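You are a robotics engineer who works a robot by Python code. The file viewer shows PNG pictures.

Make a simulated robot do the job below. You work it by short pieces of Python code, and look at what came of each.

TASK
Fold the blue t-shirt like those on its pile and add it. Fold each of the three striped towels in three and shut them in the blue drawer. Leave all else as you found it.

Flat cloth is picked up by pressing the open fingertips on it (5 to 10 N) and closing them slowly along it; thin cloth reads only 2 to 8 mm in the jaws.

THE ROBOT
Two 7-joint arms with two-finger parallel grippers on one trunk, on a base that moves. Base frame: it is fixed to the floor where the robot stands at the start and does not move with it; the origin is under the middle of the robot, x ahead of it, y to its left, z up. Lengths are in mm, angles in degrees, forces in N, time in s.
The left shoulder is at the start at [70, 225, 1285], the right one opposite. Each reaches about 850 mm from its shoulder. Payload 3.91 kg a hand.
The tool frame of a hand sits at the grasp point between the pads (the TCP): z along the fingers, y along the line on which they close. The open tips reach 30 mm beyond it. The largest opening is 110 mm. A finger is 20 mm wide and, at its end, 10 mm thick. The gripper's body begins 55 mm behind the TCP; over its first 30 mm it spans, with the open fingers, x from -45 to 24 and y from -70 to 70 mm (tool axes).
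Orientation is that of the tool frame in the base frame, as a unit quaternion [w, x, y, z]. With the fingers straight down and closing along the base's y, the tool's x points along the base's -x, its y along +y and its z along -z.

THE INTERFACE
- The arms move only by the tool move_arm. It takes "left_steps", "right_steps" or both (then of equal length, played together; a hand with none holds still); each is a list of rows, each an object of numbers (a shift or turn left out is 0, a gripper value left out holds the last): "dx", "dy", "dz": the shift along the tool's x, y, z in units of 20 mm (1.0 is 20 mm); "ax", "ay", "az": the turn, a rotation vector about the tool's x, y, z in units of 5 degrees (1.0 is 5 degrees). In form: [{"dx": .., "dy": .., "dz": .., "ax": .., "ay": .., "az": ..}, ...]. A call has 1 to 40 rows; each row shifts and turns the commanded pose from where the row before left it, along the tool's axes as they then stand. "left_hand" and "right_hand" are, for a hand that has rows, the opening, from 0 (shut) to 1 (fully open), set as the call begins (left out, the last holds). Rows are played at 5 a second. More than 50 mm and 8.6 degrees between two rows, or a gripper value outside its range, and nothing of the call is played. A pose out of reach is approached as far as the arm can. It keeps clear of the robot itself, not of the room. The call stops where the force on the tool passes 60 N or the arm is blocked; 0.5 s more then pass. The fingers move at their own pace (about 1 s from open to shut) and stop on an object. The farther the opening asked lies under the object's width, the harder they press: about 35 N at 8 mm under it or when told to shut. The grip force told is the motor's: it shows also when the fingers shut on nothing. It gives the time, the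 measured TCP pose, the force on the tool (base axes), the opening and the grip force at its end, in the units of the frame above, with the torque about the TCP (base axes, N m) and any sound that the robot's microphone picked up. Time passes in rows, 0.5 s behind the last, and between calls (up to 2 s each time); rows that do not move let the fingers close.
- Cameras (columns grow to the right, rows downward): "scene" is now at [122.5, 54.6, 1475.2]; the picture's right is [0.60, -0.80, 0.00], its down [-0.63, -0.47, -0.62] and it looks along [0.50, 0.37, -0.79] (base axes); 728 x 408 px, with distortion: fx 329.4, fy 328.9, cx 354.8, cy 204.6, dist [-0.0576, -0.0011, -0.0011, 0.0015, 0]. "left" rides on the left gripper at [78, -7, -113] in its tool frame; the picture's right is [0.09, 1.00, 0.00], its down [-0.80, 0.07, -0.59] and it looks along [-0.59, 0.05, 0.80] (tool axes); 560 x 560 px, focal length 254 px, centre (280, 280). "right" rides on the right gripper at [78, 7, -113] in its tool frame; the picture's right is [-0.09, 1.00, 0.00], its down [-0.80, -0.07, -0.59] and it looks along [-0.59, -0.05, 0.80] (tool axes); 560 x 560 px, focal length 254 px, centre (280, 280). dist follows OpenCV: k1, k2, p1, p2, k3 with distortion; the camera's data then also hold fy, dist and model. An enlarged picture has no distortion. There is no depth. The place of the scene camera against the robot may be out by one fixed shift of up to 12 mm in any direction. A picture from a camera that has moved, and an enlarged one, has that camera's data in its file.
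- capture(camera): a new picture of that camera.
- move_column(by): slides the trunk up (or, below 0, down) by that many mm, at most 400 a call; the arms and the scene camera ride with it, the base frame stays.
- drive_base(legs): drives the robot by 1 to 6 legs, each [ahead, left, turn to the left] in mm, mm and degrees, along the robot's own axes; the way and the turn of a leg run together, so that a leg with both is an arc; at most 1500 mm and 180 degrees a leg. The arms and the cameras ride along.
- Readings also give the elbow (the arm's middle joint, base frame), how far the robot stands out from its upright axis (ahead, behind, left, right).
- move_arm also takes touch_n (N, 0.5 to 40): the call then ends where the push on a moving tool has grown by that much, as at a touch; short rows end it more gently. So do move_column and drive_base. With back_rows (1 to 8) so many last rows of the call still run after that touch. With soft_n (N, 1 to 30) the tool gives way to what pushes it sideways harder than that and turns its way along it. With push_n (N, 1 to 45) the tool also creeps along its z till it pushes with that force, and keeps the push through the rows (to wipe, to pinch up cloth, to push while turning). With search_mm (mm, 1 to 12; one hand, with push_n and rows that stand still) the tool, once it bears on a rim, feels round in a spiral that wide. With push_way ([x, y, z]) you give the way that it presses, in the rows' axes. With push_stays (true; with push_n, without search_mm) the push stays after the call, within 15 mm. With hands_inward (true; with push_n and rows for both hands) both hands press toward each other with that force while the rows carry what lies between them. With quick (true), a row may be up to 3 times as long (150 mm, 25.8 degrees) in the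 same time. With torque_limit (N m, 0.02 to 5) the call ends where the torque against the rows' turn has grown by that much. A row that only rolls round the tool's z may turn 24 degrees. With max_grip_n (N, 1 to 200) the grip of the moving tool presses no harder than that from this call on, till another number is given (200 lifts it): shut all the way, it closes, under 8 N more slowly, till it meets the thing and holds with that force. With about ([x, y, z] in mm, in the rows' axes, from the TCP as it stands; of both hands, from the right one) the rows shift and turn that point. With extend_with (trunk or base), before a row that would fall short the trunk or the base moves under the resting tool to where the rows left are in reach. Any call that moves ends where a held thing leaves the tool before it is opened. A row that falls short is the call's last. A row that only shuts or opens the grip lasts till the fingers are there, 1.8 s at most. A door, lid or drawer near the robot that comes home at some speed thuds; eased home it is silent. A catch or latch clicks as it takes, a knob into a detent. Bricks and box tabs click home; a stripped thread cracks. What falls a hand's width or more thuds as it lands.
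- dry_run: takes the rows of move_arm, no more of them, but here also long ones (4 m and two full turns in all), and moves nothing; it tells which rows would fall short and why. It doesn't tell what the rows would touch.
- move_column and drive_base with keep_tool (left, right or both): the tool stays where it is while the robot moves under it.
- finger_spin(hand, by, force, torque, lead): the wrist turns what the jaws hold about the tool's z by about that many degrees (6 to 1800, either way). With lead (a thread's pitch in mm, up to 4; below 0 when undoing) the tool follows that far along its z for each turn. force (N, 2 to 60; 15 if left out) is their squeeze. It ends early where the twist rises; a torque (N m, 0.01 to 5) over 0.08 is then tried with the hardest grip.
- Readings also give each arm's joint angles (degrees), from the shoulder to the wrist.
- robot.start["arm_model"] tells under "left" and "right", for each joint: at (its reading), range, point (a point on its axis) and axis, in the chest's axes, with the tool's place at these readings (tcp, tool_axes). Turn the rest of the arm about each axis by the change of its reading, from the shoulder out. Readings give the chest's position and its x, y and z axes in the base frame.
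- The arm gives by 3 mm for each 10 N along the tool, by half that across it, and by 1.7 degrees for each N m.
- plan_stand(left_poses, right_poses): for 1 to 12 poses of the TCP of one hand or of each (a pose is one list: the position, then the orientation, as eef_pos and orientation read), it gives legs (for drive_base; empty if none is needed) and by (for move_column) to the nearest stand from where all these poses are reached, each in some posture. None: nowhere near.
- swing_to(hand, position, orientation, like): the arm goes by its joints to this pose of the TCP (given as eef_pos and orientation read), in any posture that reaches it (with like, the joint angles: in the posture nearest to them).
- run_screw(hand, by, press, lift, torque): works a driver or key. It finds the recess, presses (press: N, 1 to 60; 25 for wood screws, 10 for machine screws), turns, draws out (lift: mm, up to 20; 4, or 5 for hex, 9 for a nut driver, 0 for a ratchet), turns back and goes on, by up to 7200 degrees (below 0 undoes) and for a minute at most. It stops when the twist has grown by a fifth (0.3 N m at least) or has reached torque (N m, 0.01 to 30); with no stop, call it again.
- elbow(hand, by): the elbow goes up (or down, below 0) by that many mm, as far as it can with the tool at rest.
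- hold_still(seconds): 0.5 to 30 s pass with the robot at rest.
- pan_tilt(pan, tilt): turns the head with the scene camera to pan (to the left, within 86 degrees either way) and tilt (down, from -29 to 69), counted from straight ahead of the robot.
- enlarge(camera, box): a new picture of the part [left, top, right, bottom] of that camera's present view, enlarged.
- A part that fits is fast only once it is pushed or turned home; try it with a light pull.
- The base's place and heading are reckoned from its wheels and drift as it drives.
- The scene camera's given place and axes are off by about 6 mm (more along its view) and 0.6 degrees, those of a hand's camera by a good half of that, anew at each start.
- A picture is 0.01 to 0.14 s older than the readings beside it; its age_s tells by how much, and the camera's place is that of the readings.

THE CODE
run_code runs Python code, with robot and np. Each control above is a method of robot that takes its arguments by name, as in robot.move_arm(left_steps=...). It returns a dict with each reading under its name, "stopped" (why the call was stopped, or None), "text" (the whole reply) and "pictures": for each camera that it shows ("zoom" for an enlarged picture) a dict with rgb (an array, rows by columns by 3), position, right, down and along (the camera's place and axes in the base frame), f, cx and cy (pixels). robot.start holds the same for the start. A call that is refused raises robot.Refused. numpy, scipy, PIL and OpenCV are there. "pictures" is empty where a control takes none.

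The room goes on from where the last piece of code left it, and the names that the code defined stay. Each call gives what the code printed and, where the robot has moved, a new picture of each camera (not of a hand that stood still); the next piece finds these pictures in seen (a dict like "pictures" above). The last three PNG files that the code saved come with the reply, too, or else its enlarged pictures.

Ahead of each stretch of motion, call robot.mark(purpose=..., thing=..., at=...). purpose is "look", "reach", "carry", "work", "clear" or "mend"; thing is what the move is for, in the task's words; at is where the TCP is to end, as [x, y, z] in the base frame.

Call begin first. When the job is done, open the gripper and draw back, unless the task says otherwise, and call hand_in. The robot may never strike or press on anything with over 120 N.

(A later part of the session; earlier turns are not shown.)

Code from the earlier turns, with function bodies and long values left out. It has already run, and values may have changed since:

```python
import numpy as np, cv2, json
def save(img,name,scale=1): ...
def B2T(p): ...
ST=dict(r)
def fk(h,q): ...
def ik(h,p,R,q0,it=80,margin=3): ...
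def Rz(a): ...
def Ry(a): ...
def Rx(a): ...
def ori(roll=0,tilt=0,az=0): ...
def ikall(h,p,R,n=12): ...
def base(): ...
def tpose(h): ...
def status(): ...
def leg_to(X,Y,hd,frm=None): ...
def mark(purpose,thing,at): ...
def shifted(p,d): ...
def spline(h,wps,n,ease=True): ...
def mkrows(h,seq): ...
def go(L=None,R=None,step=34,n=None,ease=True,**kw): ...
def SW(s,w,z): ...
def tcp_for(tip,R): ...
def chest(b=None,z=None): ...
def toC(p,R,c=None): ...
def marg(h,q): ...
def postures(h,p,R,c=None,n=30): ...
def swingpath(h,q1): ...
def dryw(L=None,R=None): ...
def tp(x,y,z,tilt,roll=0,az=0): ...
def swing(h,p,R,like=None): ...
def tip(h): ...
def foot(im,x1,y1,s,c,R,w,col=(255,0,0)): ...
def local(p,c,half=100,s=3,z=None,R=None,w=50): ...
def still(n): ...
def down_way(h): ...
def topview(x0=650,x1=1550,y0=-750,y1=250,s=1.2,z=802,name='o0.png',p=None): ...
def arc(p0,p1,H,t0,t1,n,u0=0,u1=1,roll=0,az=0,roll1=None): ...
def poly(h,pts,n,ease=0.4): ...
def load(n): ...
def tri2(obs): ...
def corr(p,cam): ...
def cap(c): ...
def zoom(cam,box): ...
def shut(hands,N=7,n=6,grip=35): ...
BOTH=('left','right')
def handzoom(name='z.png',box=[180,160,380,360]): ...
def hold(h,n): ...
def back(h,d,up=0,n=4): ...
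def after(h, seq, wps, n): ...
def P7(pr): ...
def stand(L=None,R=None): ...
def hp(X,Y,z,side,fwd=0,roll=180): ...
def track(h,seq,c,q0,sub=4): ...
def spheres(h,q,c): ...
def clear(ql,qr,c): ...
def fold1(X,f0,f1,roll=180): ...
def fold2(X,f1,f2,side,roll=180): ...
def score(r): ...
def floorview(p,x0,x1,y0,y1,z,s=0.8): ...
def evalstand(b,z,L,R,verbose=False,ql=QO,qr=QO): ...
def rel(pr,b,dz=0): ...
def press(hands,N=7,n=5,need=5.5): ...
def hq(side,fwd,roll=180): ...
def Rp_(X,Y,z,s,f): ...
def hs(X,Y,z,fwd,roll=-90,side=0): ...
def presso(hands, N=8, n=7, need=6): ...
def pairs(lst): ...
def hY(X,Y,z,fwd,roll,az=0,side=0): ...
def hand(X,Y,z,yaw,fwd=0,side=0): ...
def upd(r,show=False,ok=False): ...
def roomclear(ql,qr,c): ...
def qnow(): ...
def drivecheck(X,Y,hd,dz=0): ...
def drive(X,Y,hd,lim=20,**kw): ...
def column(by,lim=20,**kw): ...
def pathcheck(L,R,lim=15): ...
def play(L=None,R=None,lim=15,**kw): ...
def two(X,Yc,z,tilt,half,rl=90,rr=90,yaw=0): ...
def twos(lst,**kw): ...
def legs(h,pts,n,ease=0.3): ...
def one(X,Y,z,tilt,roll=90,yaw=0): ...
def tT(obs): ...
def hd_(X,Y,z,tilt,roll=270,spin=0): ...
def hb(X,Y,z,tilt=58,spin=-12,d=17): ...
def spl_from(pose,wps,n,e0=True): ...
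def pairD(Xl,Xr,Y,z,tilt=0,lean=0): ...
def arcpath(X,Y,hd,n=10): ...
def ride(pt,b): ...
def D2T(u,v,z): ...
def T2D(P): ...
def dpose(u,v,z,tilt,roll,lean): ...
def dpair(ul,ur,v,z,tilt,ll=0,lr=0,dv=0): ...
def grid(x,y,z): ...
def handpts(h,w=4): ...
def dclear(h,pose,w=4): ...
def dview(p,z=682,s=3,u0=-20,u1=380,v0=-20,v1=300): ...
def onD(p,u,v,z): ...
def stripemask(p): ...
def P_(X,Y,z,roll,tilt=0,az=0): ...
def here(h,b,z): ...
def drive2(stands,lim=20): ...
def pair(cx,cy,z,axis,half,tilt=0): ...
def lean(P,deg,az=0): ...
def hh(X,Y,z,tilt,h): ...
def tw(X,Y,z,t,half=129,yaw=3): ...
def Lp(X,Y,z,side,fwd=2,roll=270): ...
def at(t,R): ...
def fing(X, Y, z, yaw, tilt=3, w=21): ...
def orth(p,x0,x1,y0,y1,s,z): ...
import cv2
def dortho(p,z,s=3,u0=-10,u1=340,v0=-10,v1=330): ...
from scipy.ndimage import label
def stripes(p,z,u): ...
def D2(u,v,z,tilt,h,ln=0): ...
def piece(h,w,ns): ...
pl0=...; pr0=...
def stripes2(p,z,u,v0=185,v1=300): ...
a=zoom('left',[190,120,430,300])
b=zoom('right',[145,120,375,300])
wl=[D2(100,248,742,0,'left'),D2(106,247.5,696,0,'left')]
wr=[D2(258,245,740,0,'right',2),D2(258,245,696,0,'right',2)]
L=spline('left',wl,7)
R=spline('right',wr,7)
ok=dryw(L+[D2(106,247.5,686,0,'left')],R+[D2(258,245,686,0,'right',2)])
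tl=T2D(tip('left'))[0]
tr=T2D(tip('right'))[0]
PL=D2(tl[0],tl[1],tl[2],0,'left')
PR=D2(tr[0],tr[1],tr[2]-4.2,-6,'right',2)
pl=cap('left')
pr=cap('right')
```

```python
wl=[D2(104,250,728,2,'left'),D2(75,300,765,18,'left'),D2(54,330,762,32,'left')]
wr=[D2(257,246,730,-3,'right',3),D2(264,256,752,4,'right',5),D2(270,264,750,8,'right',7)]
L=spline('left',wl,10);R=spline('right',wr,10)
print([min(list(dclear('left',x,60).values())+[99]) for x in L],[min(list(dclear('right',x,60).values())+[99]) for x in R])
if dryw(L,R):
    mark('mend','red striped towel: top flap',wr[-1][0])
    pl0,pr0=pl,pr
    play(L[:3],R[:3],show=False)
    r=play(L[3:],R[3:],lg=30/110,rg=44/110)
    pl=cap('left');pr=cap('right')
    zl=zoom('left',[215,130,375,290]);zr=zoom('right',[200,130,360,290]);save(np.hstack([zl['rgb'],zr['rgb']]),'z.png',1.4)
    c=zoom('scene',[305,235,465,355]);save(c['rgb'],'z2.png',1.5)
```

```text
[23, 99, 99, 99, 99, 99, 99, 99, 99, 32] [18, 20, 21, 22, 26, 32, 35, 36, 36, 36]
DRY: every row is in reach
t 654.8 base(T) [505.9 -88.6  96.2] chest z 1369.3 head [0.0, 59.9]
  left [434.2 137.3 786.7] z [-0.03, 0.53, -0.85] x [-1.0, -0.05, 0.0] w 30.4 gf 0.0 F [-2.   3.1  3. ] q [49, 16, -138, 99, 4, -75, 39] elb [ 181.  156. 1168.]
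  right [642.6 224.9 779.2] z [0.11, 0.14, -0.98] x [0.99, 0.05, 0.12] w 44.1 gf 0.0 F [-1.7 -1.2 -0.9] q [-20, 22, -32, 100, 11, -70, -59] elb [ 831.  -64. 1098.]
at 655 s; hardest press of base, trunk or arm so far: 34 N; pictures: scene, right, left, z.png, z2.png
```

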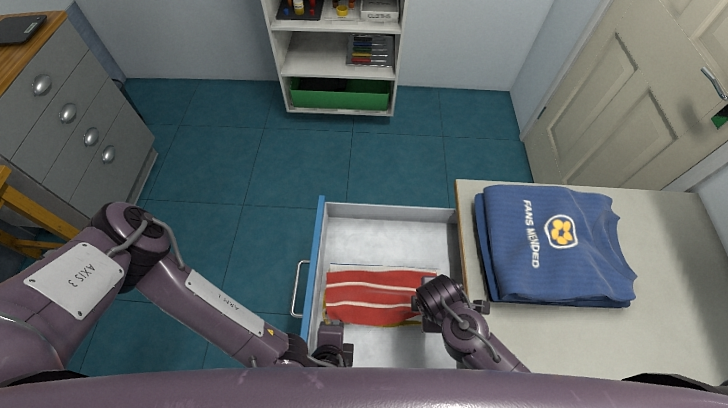

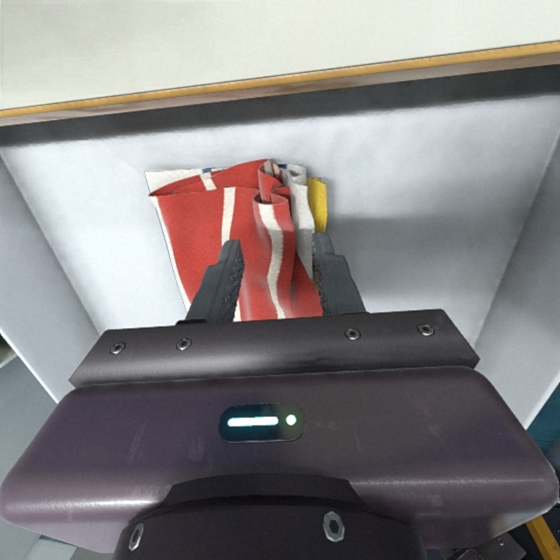

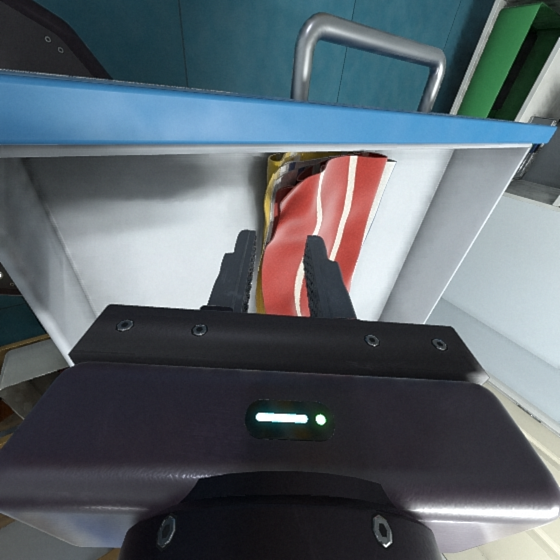

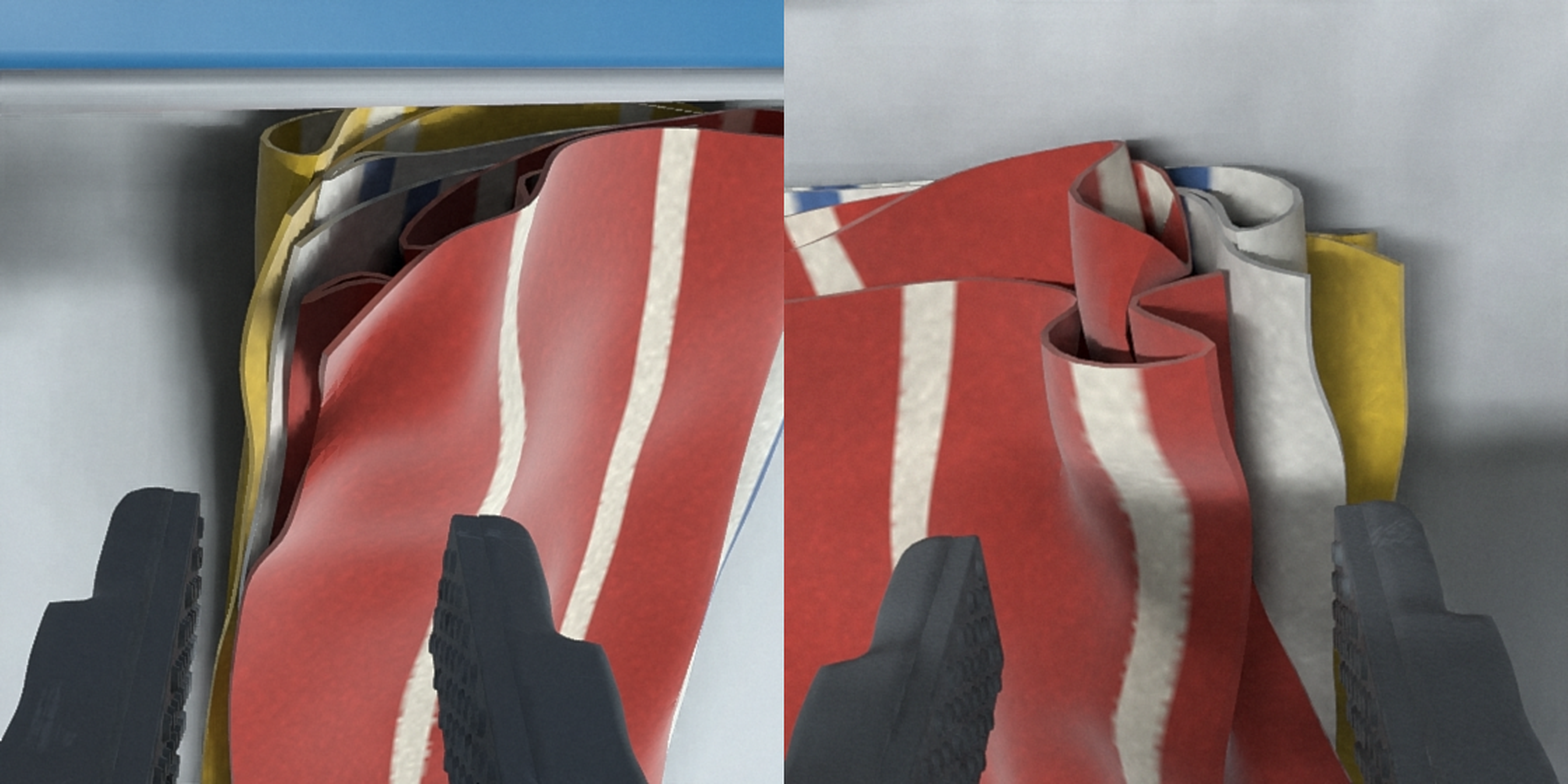

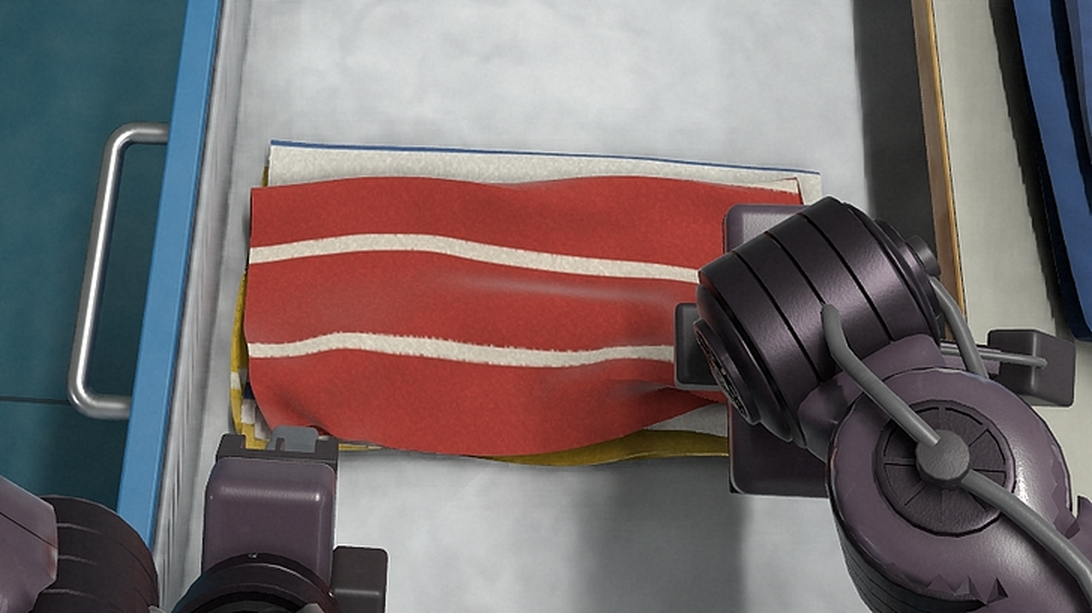

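```python
def T_(obs):
    X,e=tT(obs);return T2D(X)[0].round(1).tolist(),e
k=1.4
print('L corner',T_([(zl,322/k,352/k),(pl0,146,142)]),T_([(zl,322/k,352/k),(c,278/1.5,441/1.5)]))
print('L A corner',T_([(zl,303/k,300/k),(pl0,166,118)]))
print('L white corner',T_([(zl,296/k,247/k),(pl0,155,90)]))
print('L stripe end',T_([(zl,527/k,207/k),(pl0,260,87)]),T_([(zl,527/k,207/k),(c,248/1.5,351/1.5)]))
print('L hem notch',T_([(zl,280/k,540/k),(pl0,182,197)]))
print('R near',T_([(zr,429/k,350/k),(pr0,331,205)]))
print('R far',T_([(zr,259/k,345/k),(pr0,275,203)]))
print('R stripe top',T_([(zr,322/k,364/k),(pr0,297,210)]))
print('R corner',T_([(zr,444/k,272/k),(pr0,323,178)]))
print('R A top',T_([(zr,288/k,195/k),(pr0,274,155)]))
print('R white corner',T_([(zr,524/k,275/k),(pr0,356,178)]))
a=cv2.resize(pl0['rgb'][40:240,110:310],(800,800),interpolation=cv2.INTER_CUBIC);b=cv2.resize(pr0['rgb'][110:270,230:390],(800,800),interpolation=cv2.INTER_CUBIC)
save(np.hstack([a,b]),'z.png')
```

```text
L corner ([45.4, 303.5, 718.8], [2.6, 2.6]) ([41.2, 311.4, 726.9], [3.0, 3.0])
L A corner ([39.8, 299.6, 706.0], [1.0, 1.0])
L white corner ([30.9, 302.1, 706.5], [0.8, 0.8])
L stripe end ([25.9, 261.3, 713.0], [1.3, 1.3]) ([23.0, 270.7, 722.7], [1.4, 1.4])
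L hem notch ([78.0, 299.8, 704.9], [4.4, 4.4])
R near ([295.3, 267.9, 729.5], [0.8, 0.8])
R far ([296.6, 243.5, 724.4], [0.1, 0.1])
R stripe top ([294.1, 252.9, 728.2], [0.4, 0.4])
R corner ([302.4, 268.3, 711.2], [0.5, 0.5])
R A top ([313.9, 245.8, 707.8], [0.0, 0.0])
R white corner ([303.5, 280.5, 722.7], [0.4, 0.4])
at 655 s; hardest press of base, trunk or arm so far: 34 N; pictures: z.png
```

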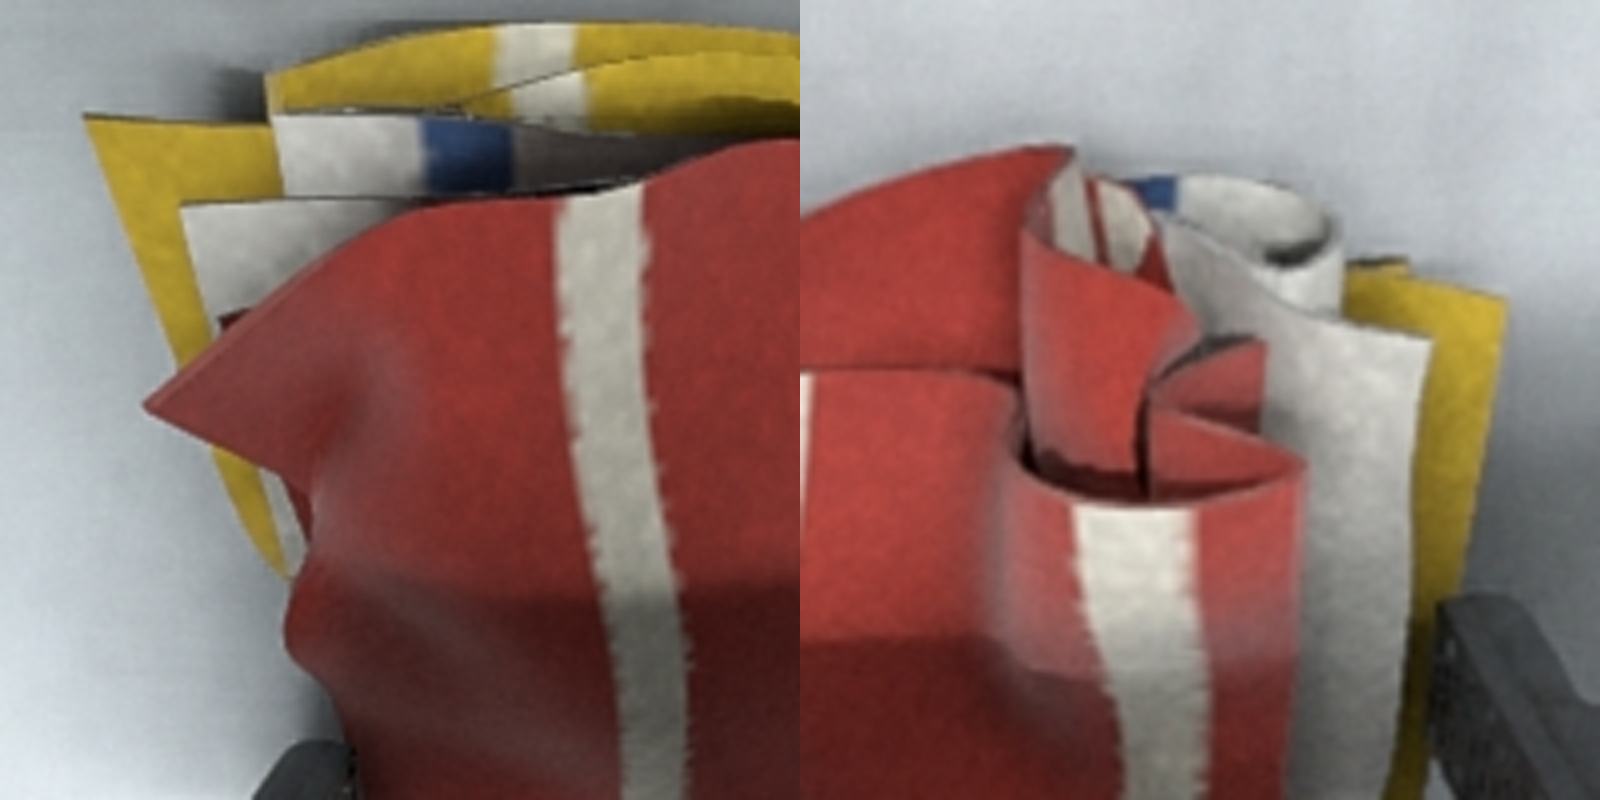

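```python
wr=[D2(283,256.5,738,1,'right',9),D2(285,256,716,0,'right',9)]
R=hold('right',1)+spline('right',wr,6)
print([dclear('right',x,38) for x in R[-3:]])
if dryw(R=R):
    mark('mend','red striped towel: top flap',wr[-1][0])
    r=play(R=R,rg=37/110)
    pr=cap('right');zr=zoom('right',[200,150,350,300]);save(zr['rgb'],'z.png',1.6)
    print(T2D(tip('right')))
```

```text
[{'pile': 22}, {'pile': 13}, {'pile': 8, 'floor': 34}]
DRY: every row is in reach
t 657.0 base(T) [505.9 -88.6  96.2] chest z 1369.3 head [0.0, 59.9]
  left [434.4 137.2 786.7] z [-0.03, 0.53, -0.85] x [-1.0, -0.05, 0.01] w 30.4 gf 0.0 F [-1.9  2.9  2.8] q [49, 16, -138, 99, 4, -75, 39] elb [ 181.  156. 1168.]
  right [655.6 237.7 745.7] z [0.16, 0.01, -0.99] x [0.99, 0.05, 0.16] w 37.0 gf 0.1 F [-1.1 -0.3  1.1] q [-15, 15, -26, 89, 5, -73, -62] elb [ 798.  -46. 1083.]
[[285.2 255.7 716.1]]
at 657 s; hardest press of base, trunk or arm so far: 34 N; pictures: scene, right, z.png
```

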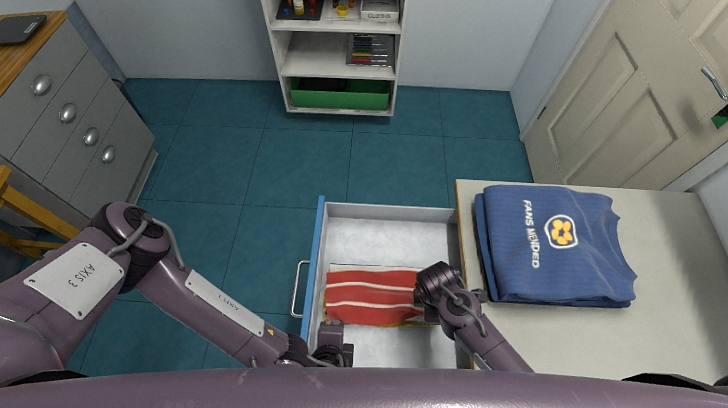

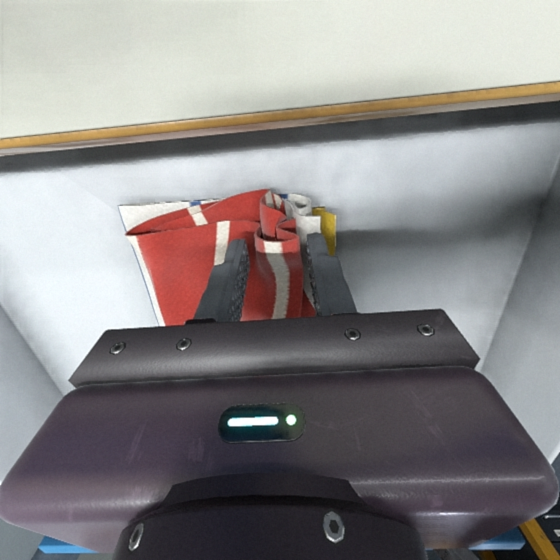

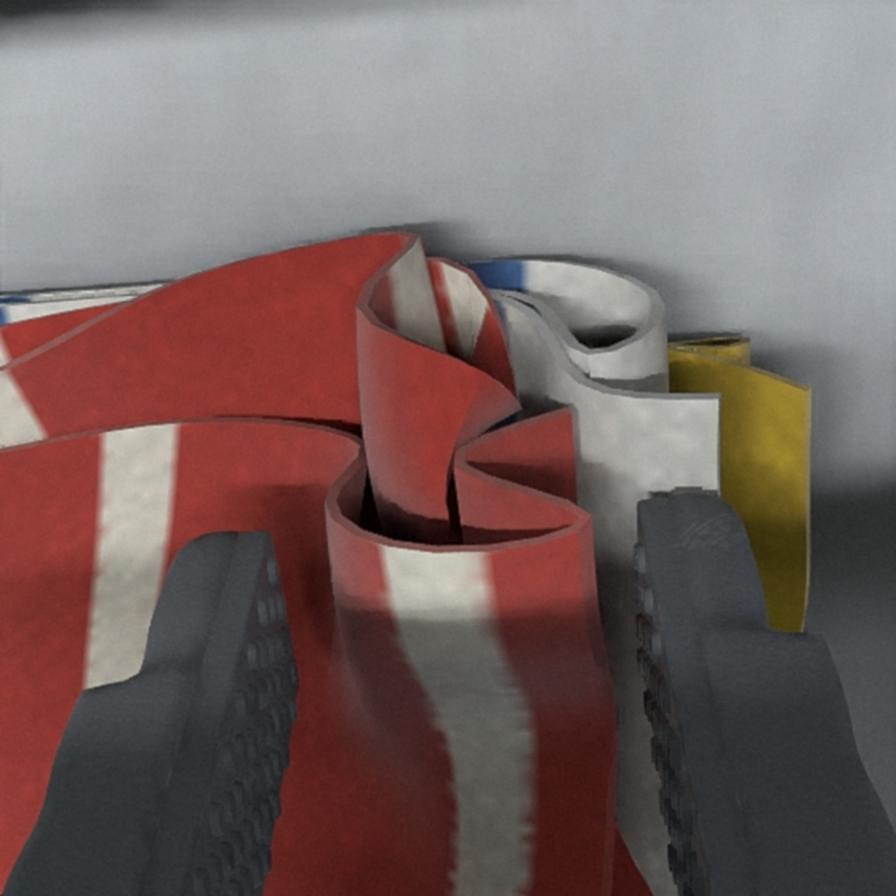

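```python
P=D2(285.5,256,714,0,'right',9)
r=play(R=hold('right',2)+[P]*4,rg=0,max_grip_n=45)
pr=cap('right');zr=zoom('right',[200,150,350,300]);save(zr['rgb'],'z.png',1.6)
```

```text
t 659.0 base(T) [505.9 -88.6  96.2] chest z 1369.3 head [0.0, 59.9]
  left [434.4 137.2 786.7] z [-0.03, 0.53, -0.85] x [-1.0, -0.05, 0.01] w 30.4 gf 0.1 F [-2.  3.  3.] q [49, 16, -138, 99, 4, -75, 39] elb [ 181.  156. 1168.]
  right [656.2 237.4 743.9] z [0.15, 0.01, -0.99] x [0.99, 0.04, 0.15] w 2.5 gf 35.7 F [-0.8 -0.1  0.3] q [-15, 15, -25, 88, 4, -73, -62] elb [ 795.  -48. 1082.]
at 659 s; hardest press of base, trunk or arm so far: 34 N; pictures: scene, right, z.png
```

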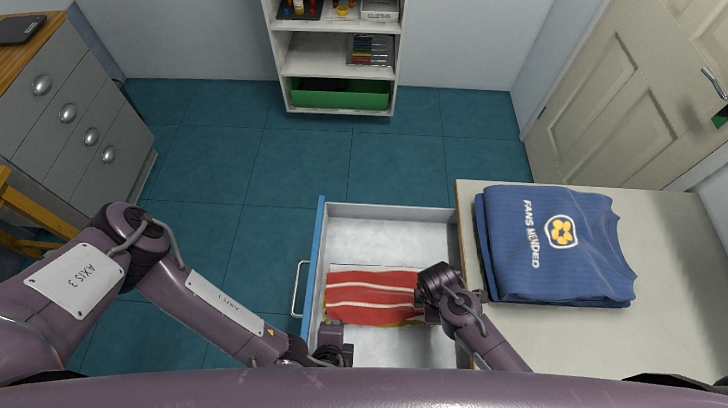

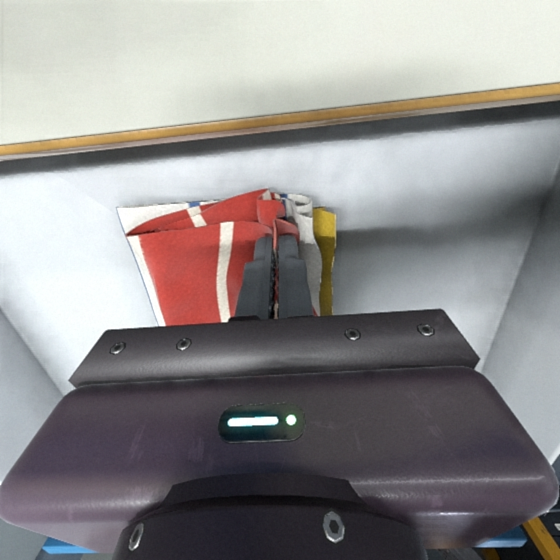

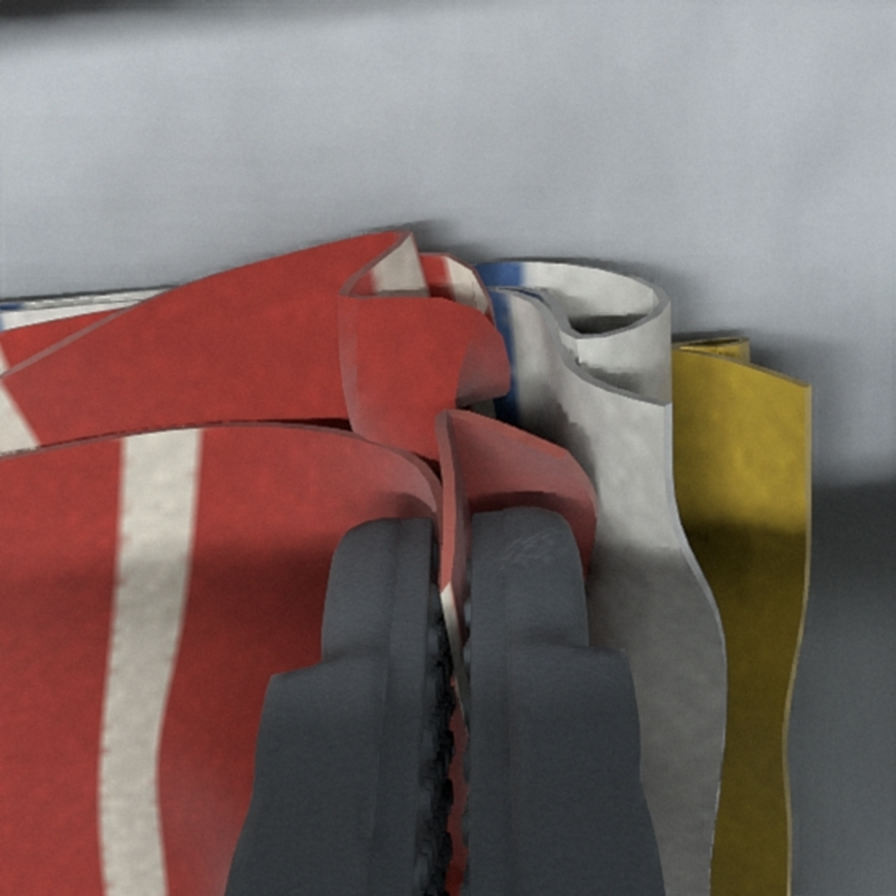

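```python
wr=[D2(280,232,765,3,'right',8),D2(266,205,820,6,'right',5),D2(248,200,872,8,'right',0)]
R=spline('right',wr,9)
print([min(list(dclear('right',x,4).values())+[99]) for x in R])
if dryw(R=R):
    mark('mend','red striped towel: top flap',wr[-1][0])
    zl0=zl
    r=play(R=R)
    pl=cap('left');pr=cap('right')
    zl=zoom('left',[215,130,395,310]);zr=zoom('right',[170,130,370,330]);save(np.hstack([zl['rgb'],zr['rgb']]),'z.png',1.4)
    c=zoom('scene',[305,235,465,355]);save(c['rgb'],'z2.png',1.5)
```

```text
[12, 26, 99, 99, 99, 99, 99, 99, 99]
DRY: every row is in reach
t 661.2 base(T) [505.9 -88.6  96.2] chest z 1369.2 head [0.0, 59.9]
  left [434.2 137.  786.7] z [-0.03, 0.53, -0.85] x [-1.0, -0.05, 0.01] w 30.4 gf 0.0 F [-2.   3.   2.8] q [49, 16, -138, 99, 4, -75, 39] elb [ 181.  156. 1168.]
  right [619.4 287.9 901.7] z [-0.0, 0.13, -0.99] x [1.0, 0.05, 0.0] w 2.5 gf 34.9 F [ 0.2 -1.  -0.4] q [-18, 9, -16, 115, -1, -88, -67] elb [ 771.  -67. 1081.]
at 662 s; hardest press of base, trunk or arm so far: 34 N; pictures: scene, right, z.png, z2.png
```

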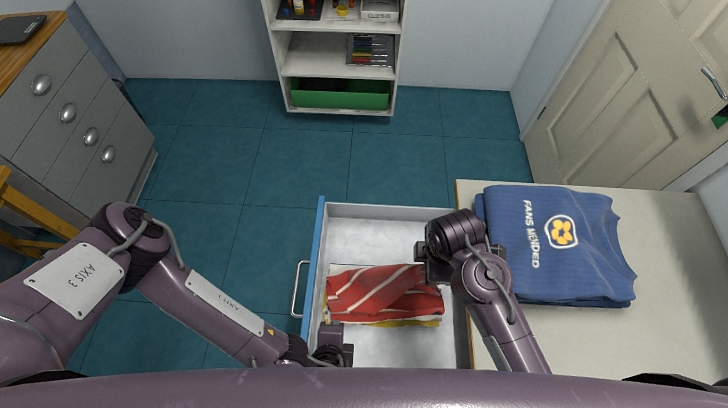

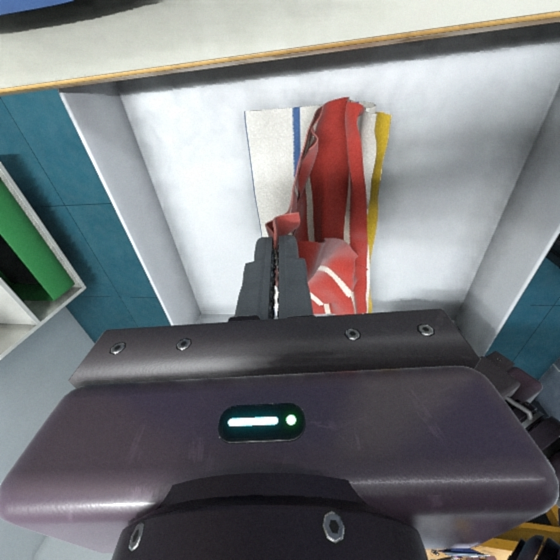

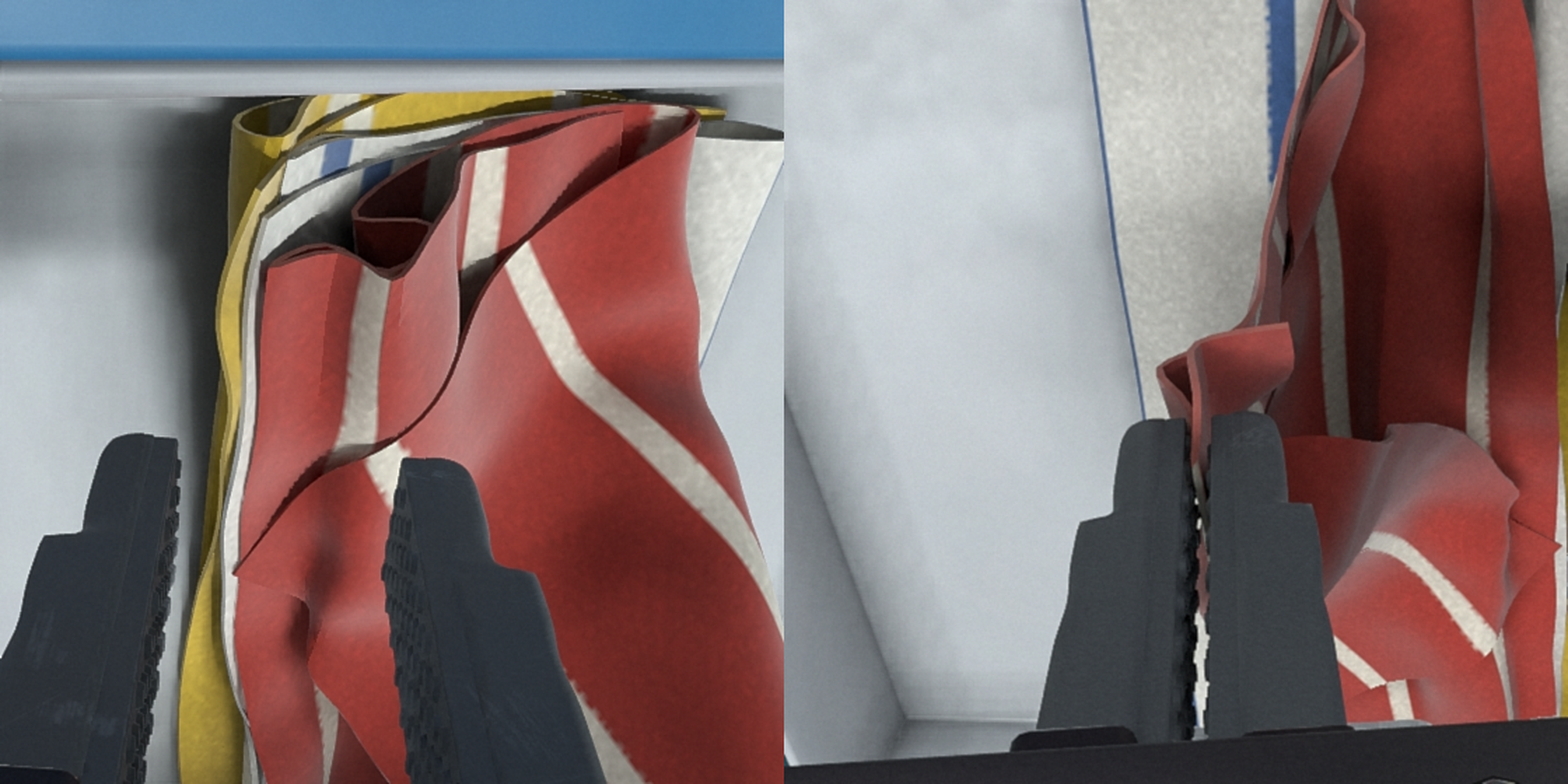

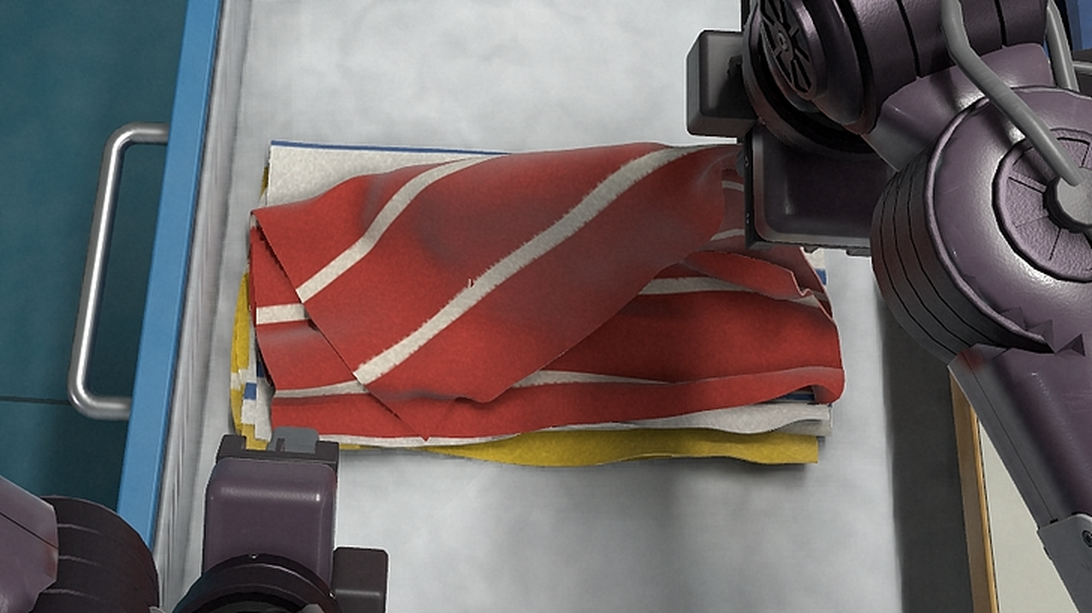

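```python
wr=[D2(225,205,960,22,'right',0),D2(200,200,1040,38,'right',0),D2(190,190,1100,50,'right',0)]
R=spline('right',wr,11)
if dryw(R=R):
    mark('mend','red striped towel: top flap',wr[-1][0])
    r=play(R=R)
    pl=cap('left');pr=cap('right');ps=cap('scene')
    c=zoom('scene',[290,160,480,350]);save(c['rgb'],'z2.png',1.5)
    save(pl['rgb'],'z.png',1.5)
```

```text
DRY: right hand would fall short: row 9, 10, 11 (row 9: the arm would meet the robot's body; short by 6.0 mm and 1.0 degrees; the last pose is in reach with the trunk moved by 50.0 mm; with extend_with the robot looks for a place from which the rows are in reach)
at 662 s; hardest press of base, trunk or arm so far: 34 N; pictures: scene
```

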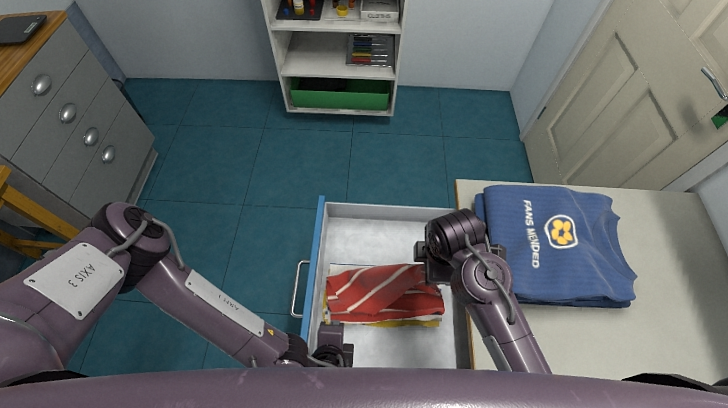

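```python
for v,t in ((170,25),(140,35),(110,45)):
    wr=[D2(225,200,960,t*0.45+4,'right',0),D2(205,(200+v)/2,1040,t*0.8,'right',0),D2(200,v,1100,t,'right',0)]
    print(v,t);dryw(R=spline('right',wr,11))
```

```text
170 25
DRY: every row is in reach
140 35
DRY: every row is in reach
110 45
DRY: every row is in reach
at 662 s; hardest press of base, trunk or arm so far: 34 N; pictures: scene
```

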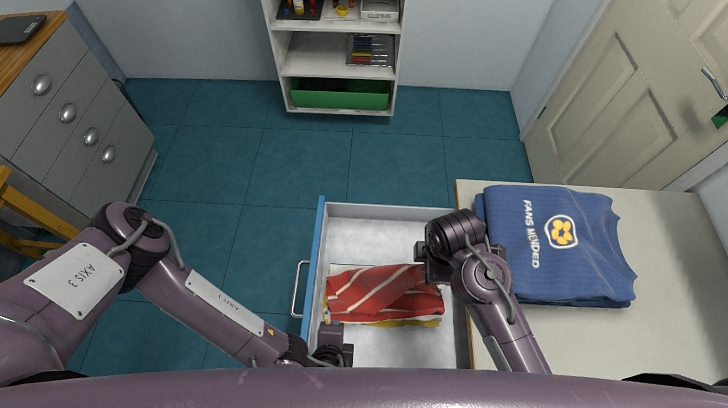

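```python
wr=[D2(225,198,960,17,'right',0),D2(208,178,1040,24,'right',0),D2(205,155,1100,30,'right',0)]
wl=[D2(48,310,810,34,'left'),D2(45,270,880,36,'left')]
R=spline('right',wr,11);L=spline('left',wl,11)
if dryw(L,R):
    mark('mend','red striped towel: top flap',wr[-1][0])
    r=play(L,R)
    pl=cap('left');pr=cap('right');ps=cap('scene')
    c=zoom('scene',[290,160,480,350]);save(c['rgb'],'z2.png',1.5)
```

```text
DRY: every row is in reach
t 664.2 base(T) [505.9 -88.6  96.2] chest z 1368.5 head [0.0, 59.9]
  left [421.7 193.7 905. ] z [-0.03, 0.59, -0.81] x [-1.0, -0.05, -0.0] w 30.4 gf 0.1 F [-1.2  1.7  1.1] q [59, 30, -127, 120, -1, -81, 30] elb [ 114.  158. 1219.]
  right [ 576.5  319.7 1126. ] z [-0.02, 0.5, -0.86] x [1.0, 0.05, 0.0] w 2.5 gf 34.7 F [-2.6 -1.8 -3.9] q [2, 21, -31, 140, 0, -106, -50] elb [ 817.   41. 1086.]
at 667 s; hardest press of base, trunk or arm so far: 34 N; pictures: scene, right, left, z2.png
```

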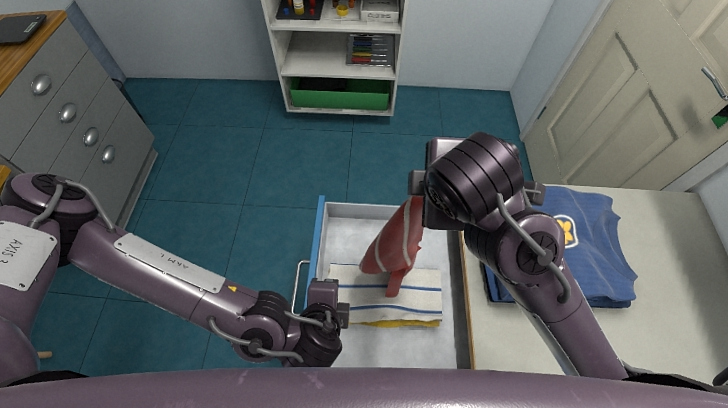

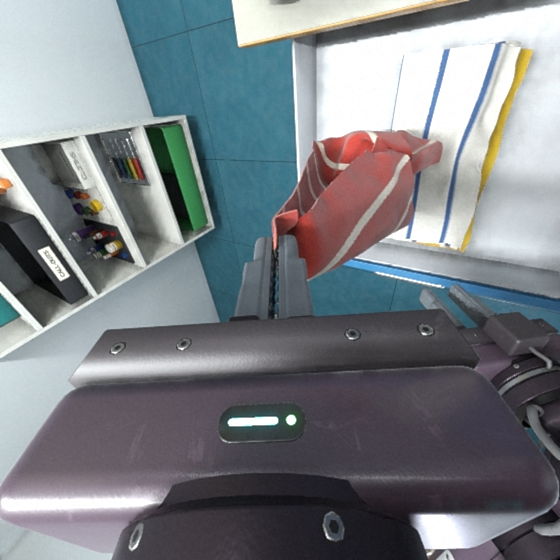

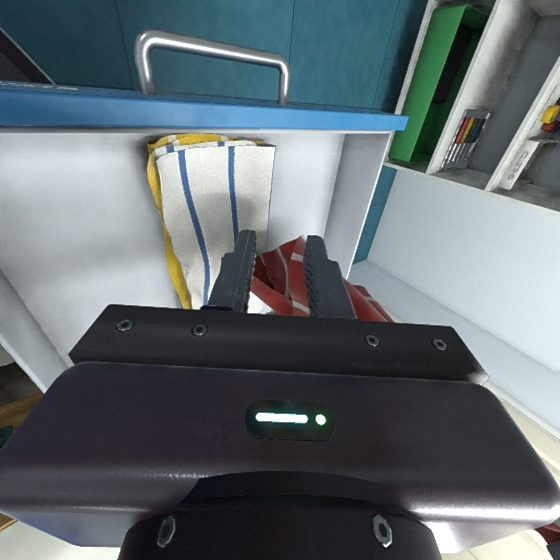

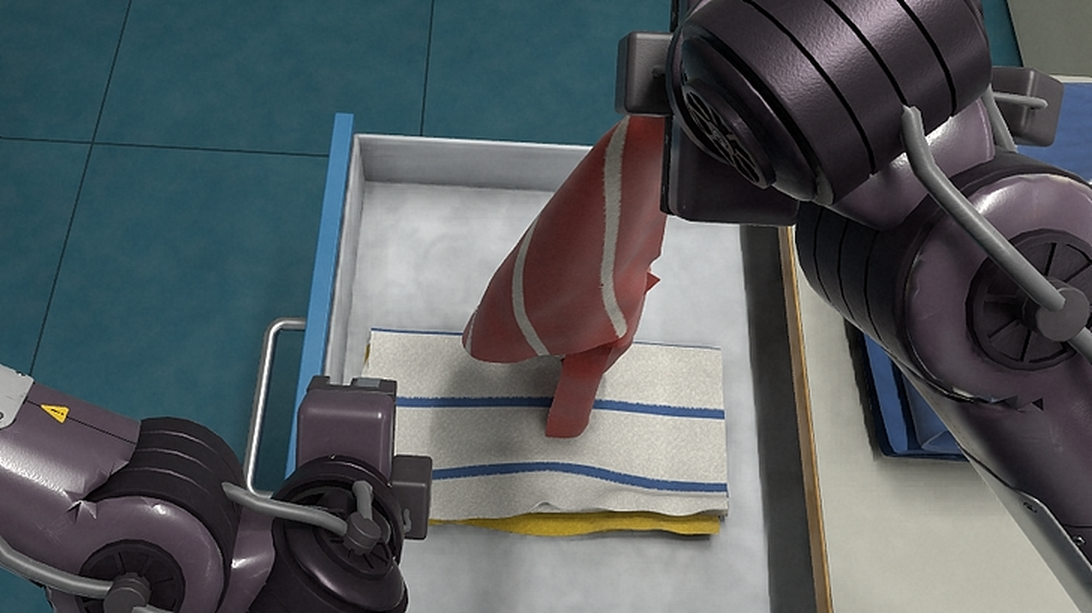

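```python
zr=zoom('right',[270,100,460,290]);zs=zoom('scene',[345,185,450,305])
save(zr['rgb'],'z.png',1.8);save(zs['rgb'],'z2.png',2.2);print(zs['rgb'].shape)
```

```text
(409, 728, 3)
at 667 s; hardest press of base, trunk or arm so far: 34 N; pictures: z.png, z2.png
```

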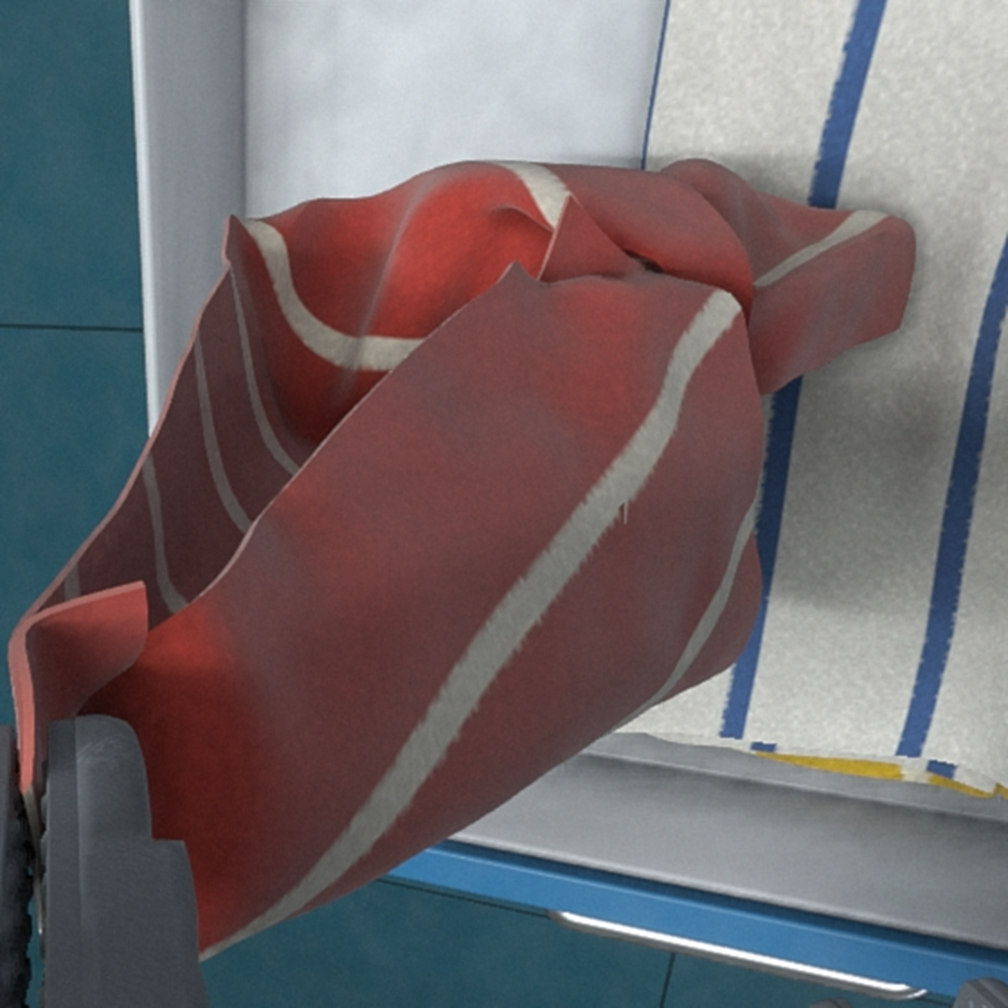

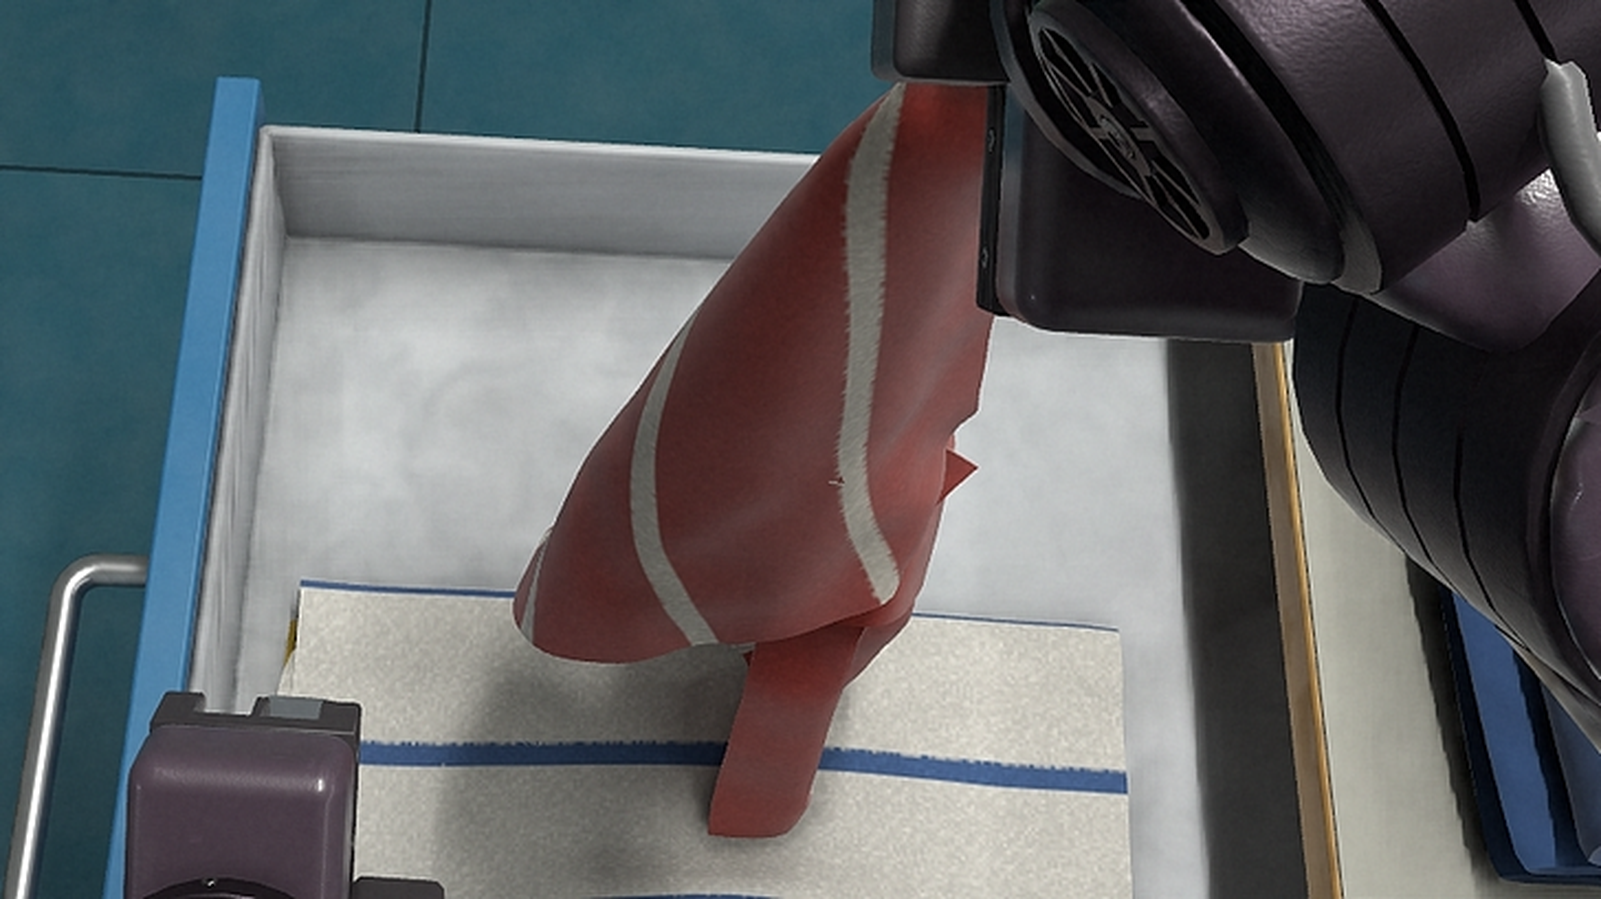

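```python
pts={'corner':((571,197),(977,468)),'hemkink':((516,263),(978,410)),'notch':((542,280),(950,440)),'s405end':((735,297),(885,598)),'mark':((625,512),(835,482)),'s345end':((758,510),(705,645)),'tail':((900,328),(708,833)),'hem2':((248,527),(990,320))}
Q={}
for n,(a,b) in pts.items():
    X,e=tT([(zr,a[0]/1.8,a[1]/1.8),(zs,b[0]/2.2,b[1]/2.2)]);Q[n]=T2D(X)[0];print(n,Q[n].round(),e)
print(T2D(tip('right')),T2D(tip('left')),T2D(np.array([base()[0],base()[1],0])))
zl=zoom('left',[230,200,400,330]);save(zl['rgb'],'z.png',1.5)
```

```text
corner [236. 160. 864.] [4.7, 4.7]
hemkink [230. 159. 904.] [4.4, 4.4]
notch [224. 162. 888.] [5.0, 5.0]
s405end [211. 194. 840.] [4.2, 4.2]
mark [186. 191. 921.] [4.4, 4.4]
s345end [158. 208. 828.] [4.1, 4.1]
tail [171. 227. 680.] [4.4, 4.4]
hem2 [ 214.  166. 1015.] [21.1, 21.1]
[[ 205.4  154.9 1100.1]] [[ 44.7 270.6 880.8]] [[114.9 574.4   0. ]]
at 667 s; hardest press of base, trunk or arm so far: 34 N; pictures: z.png
```

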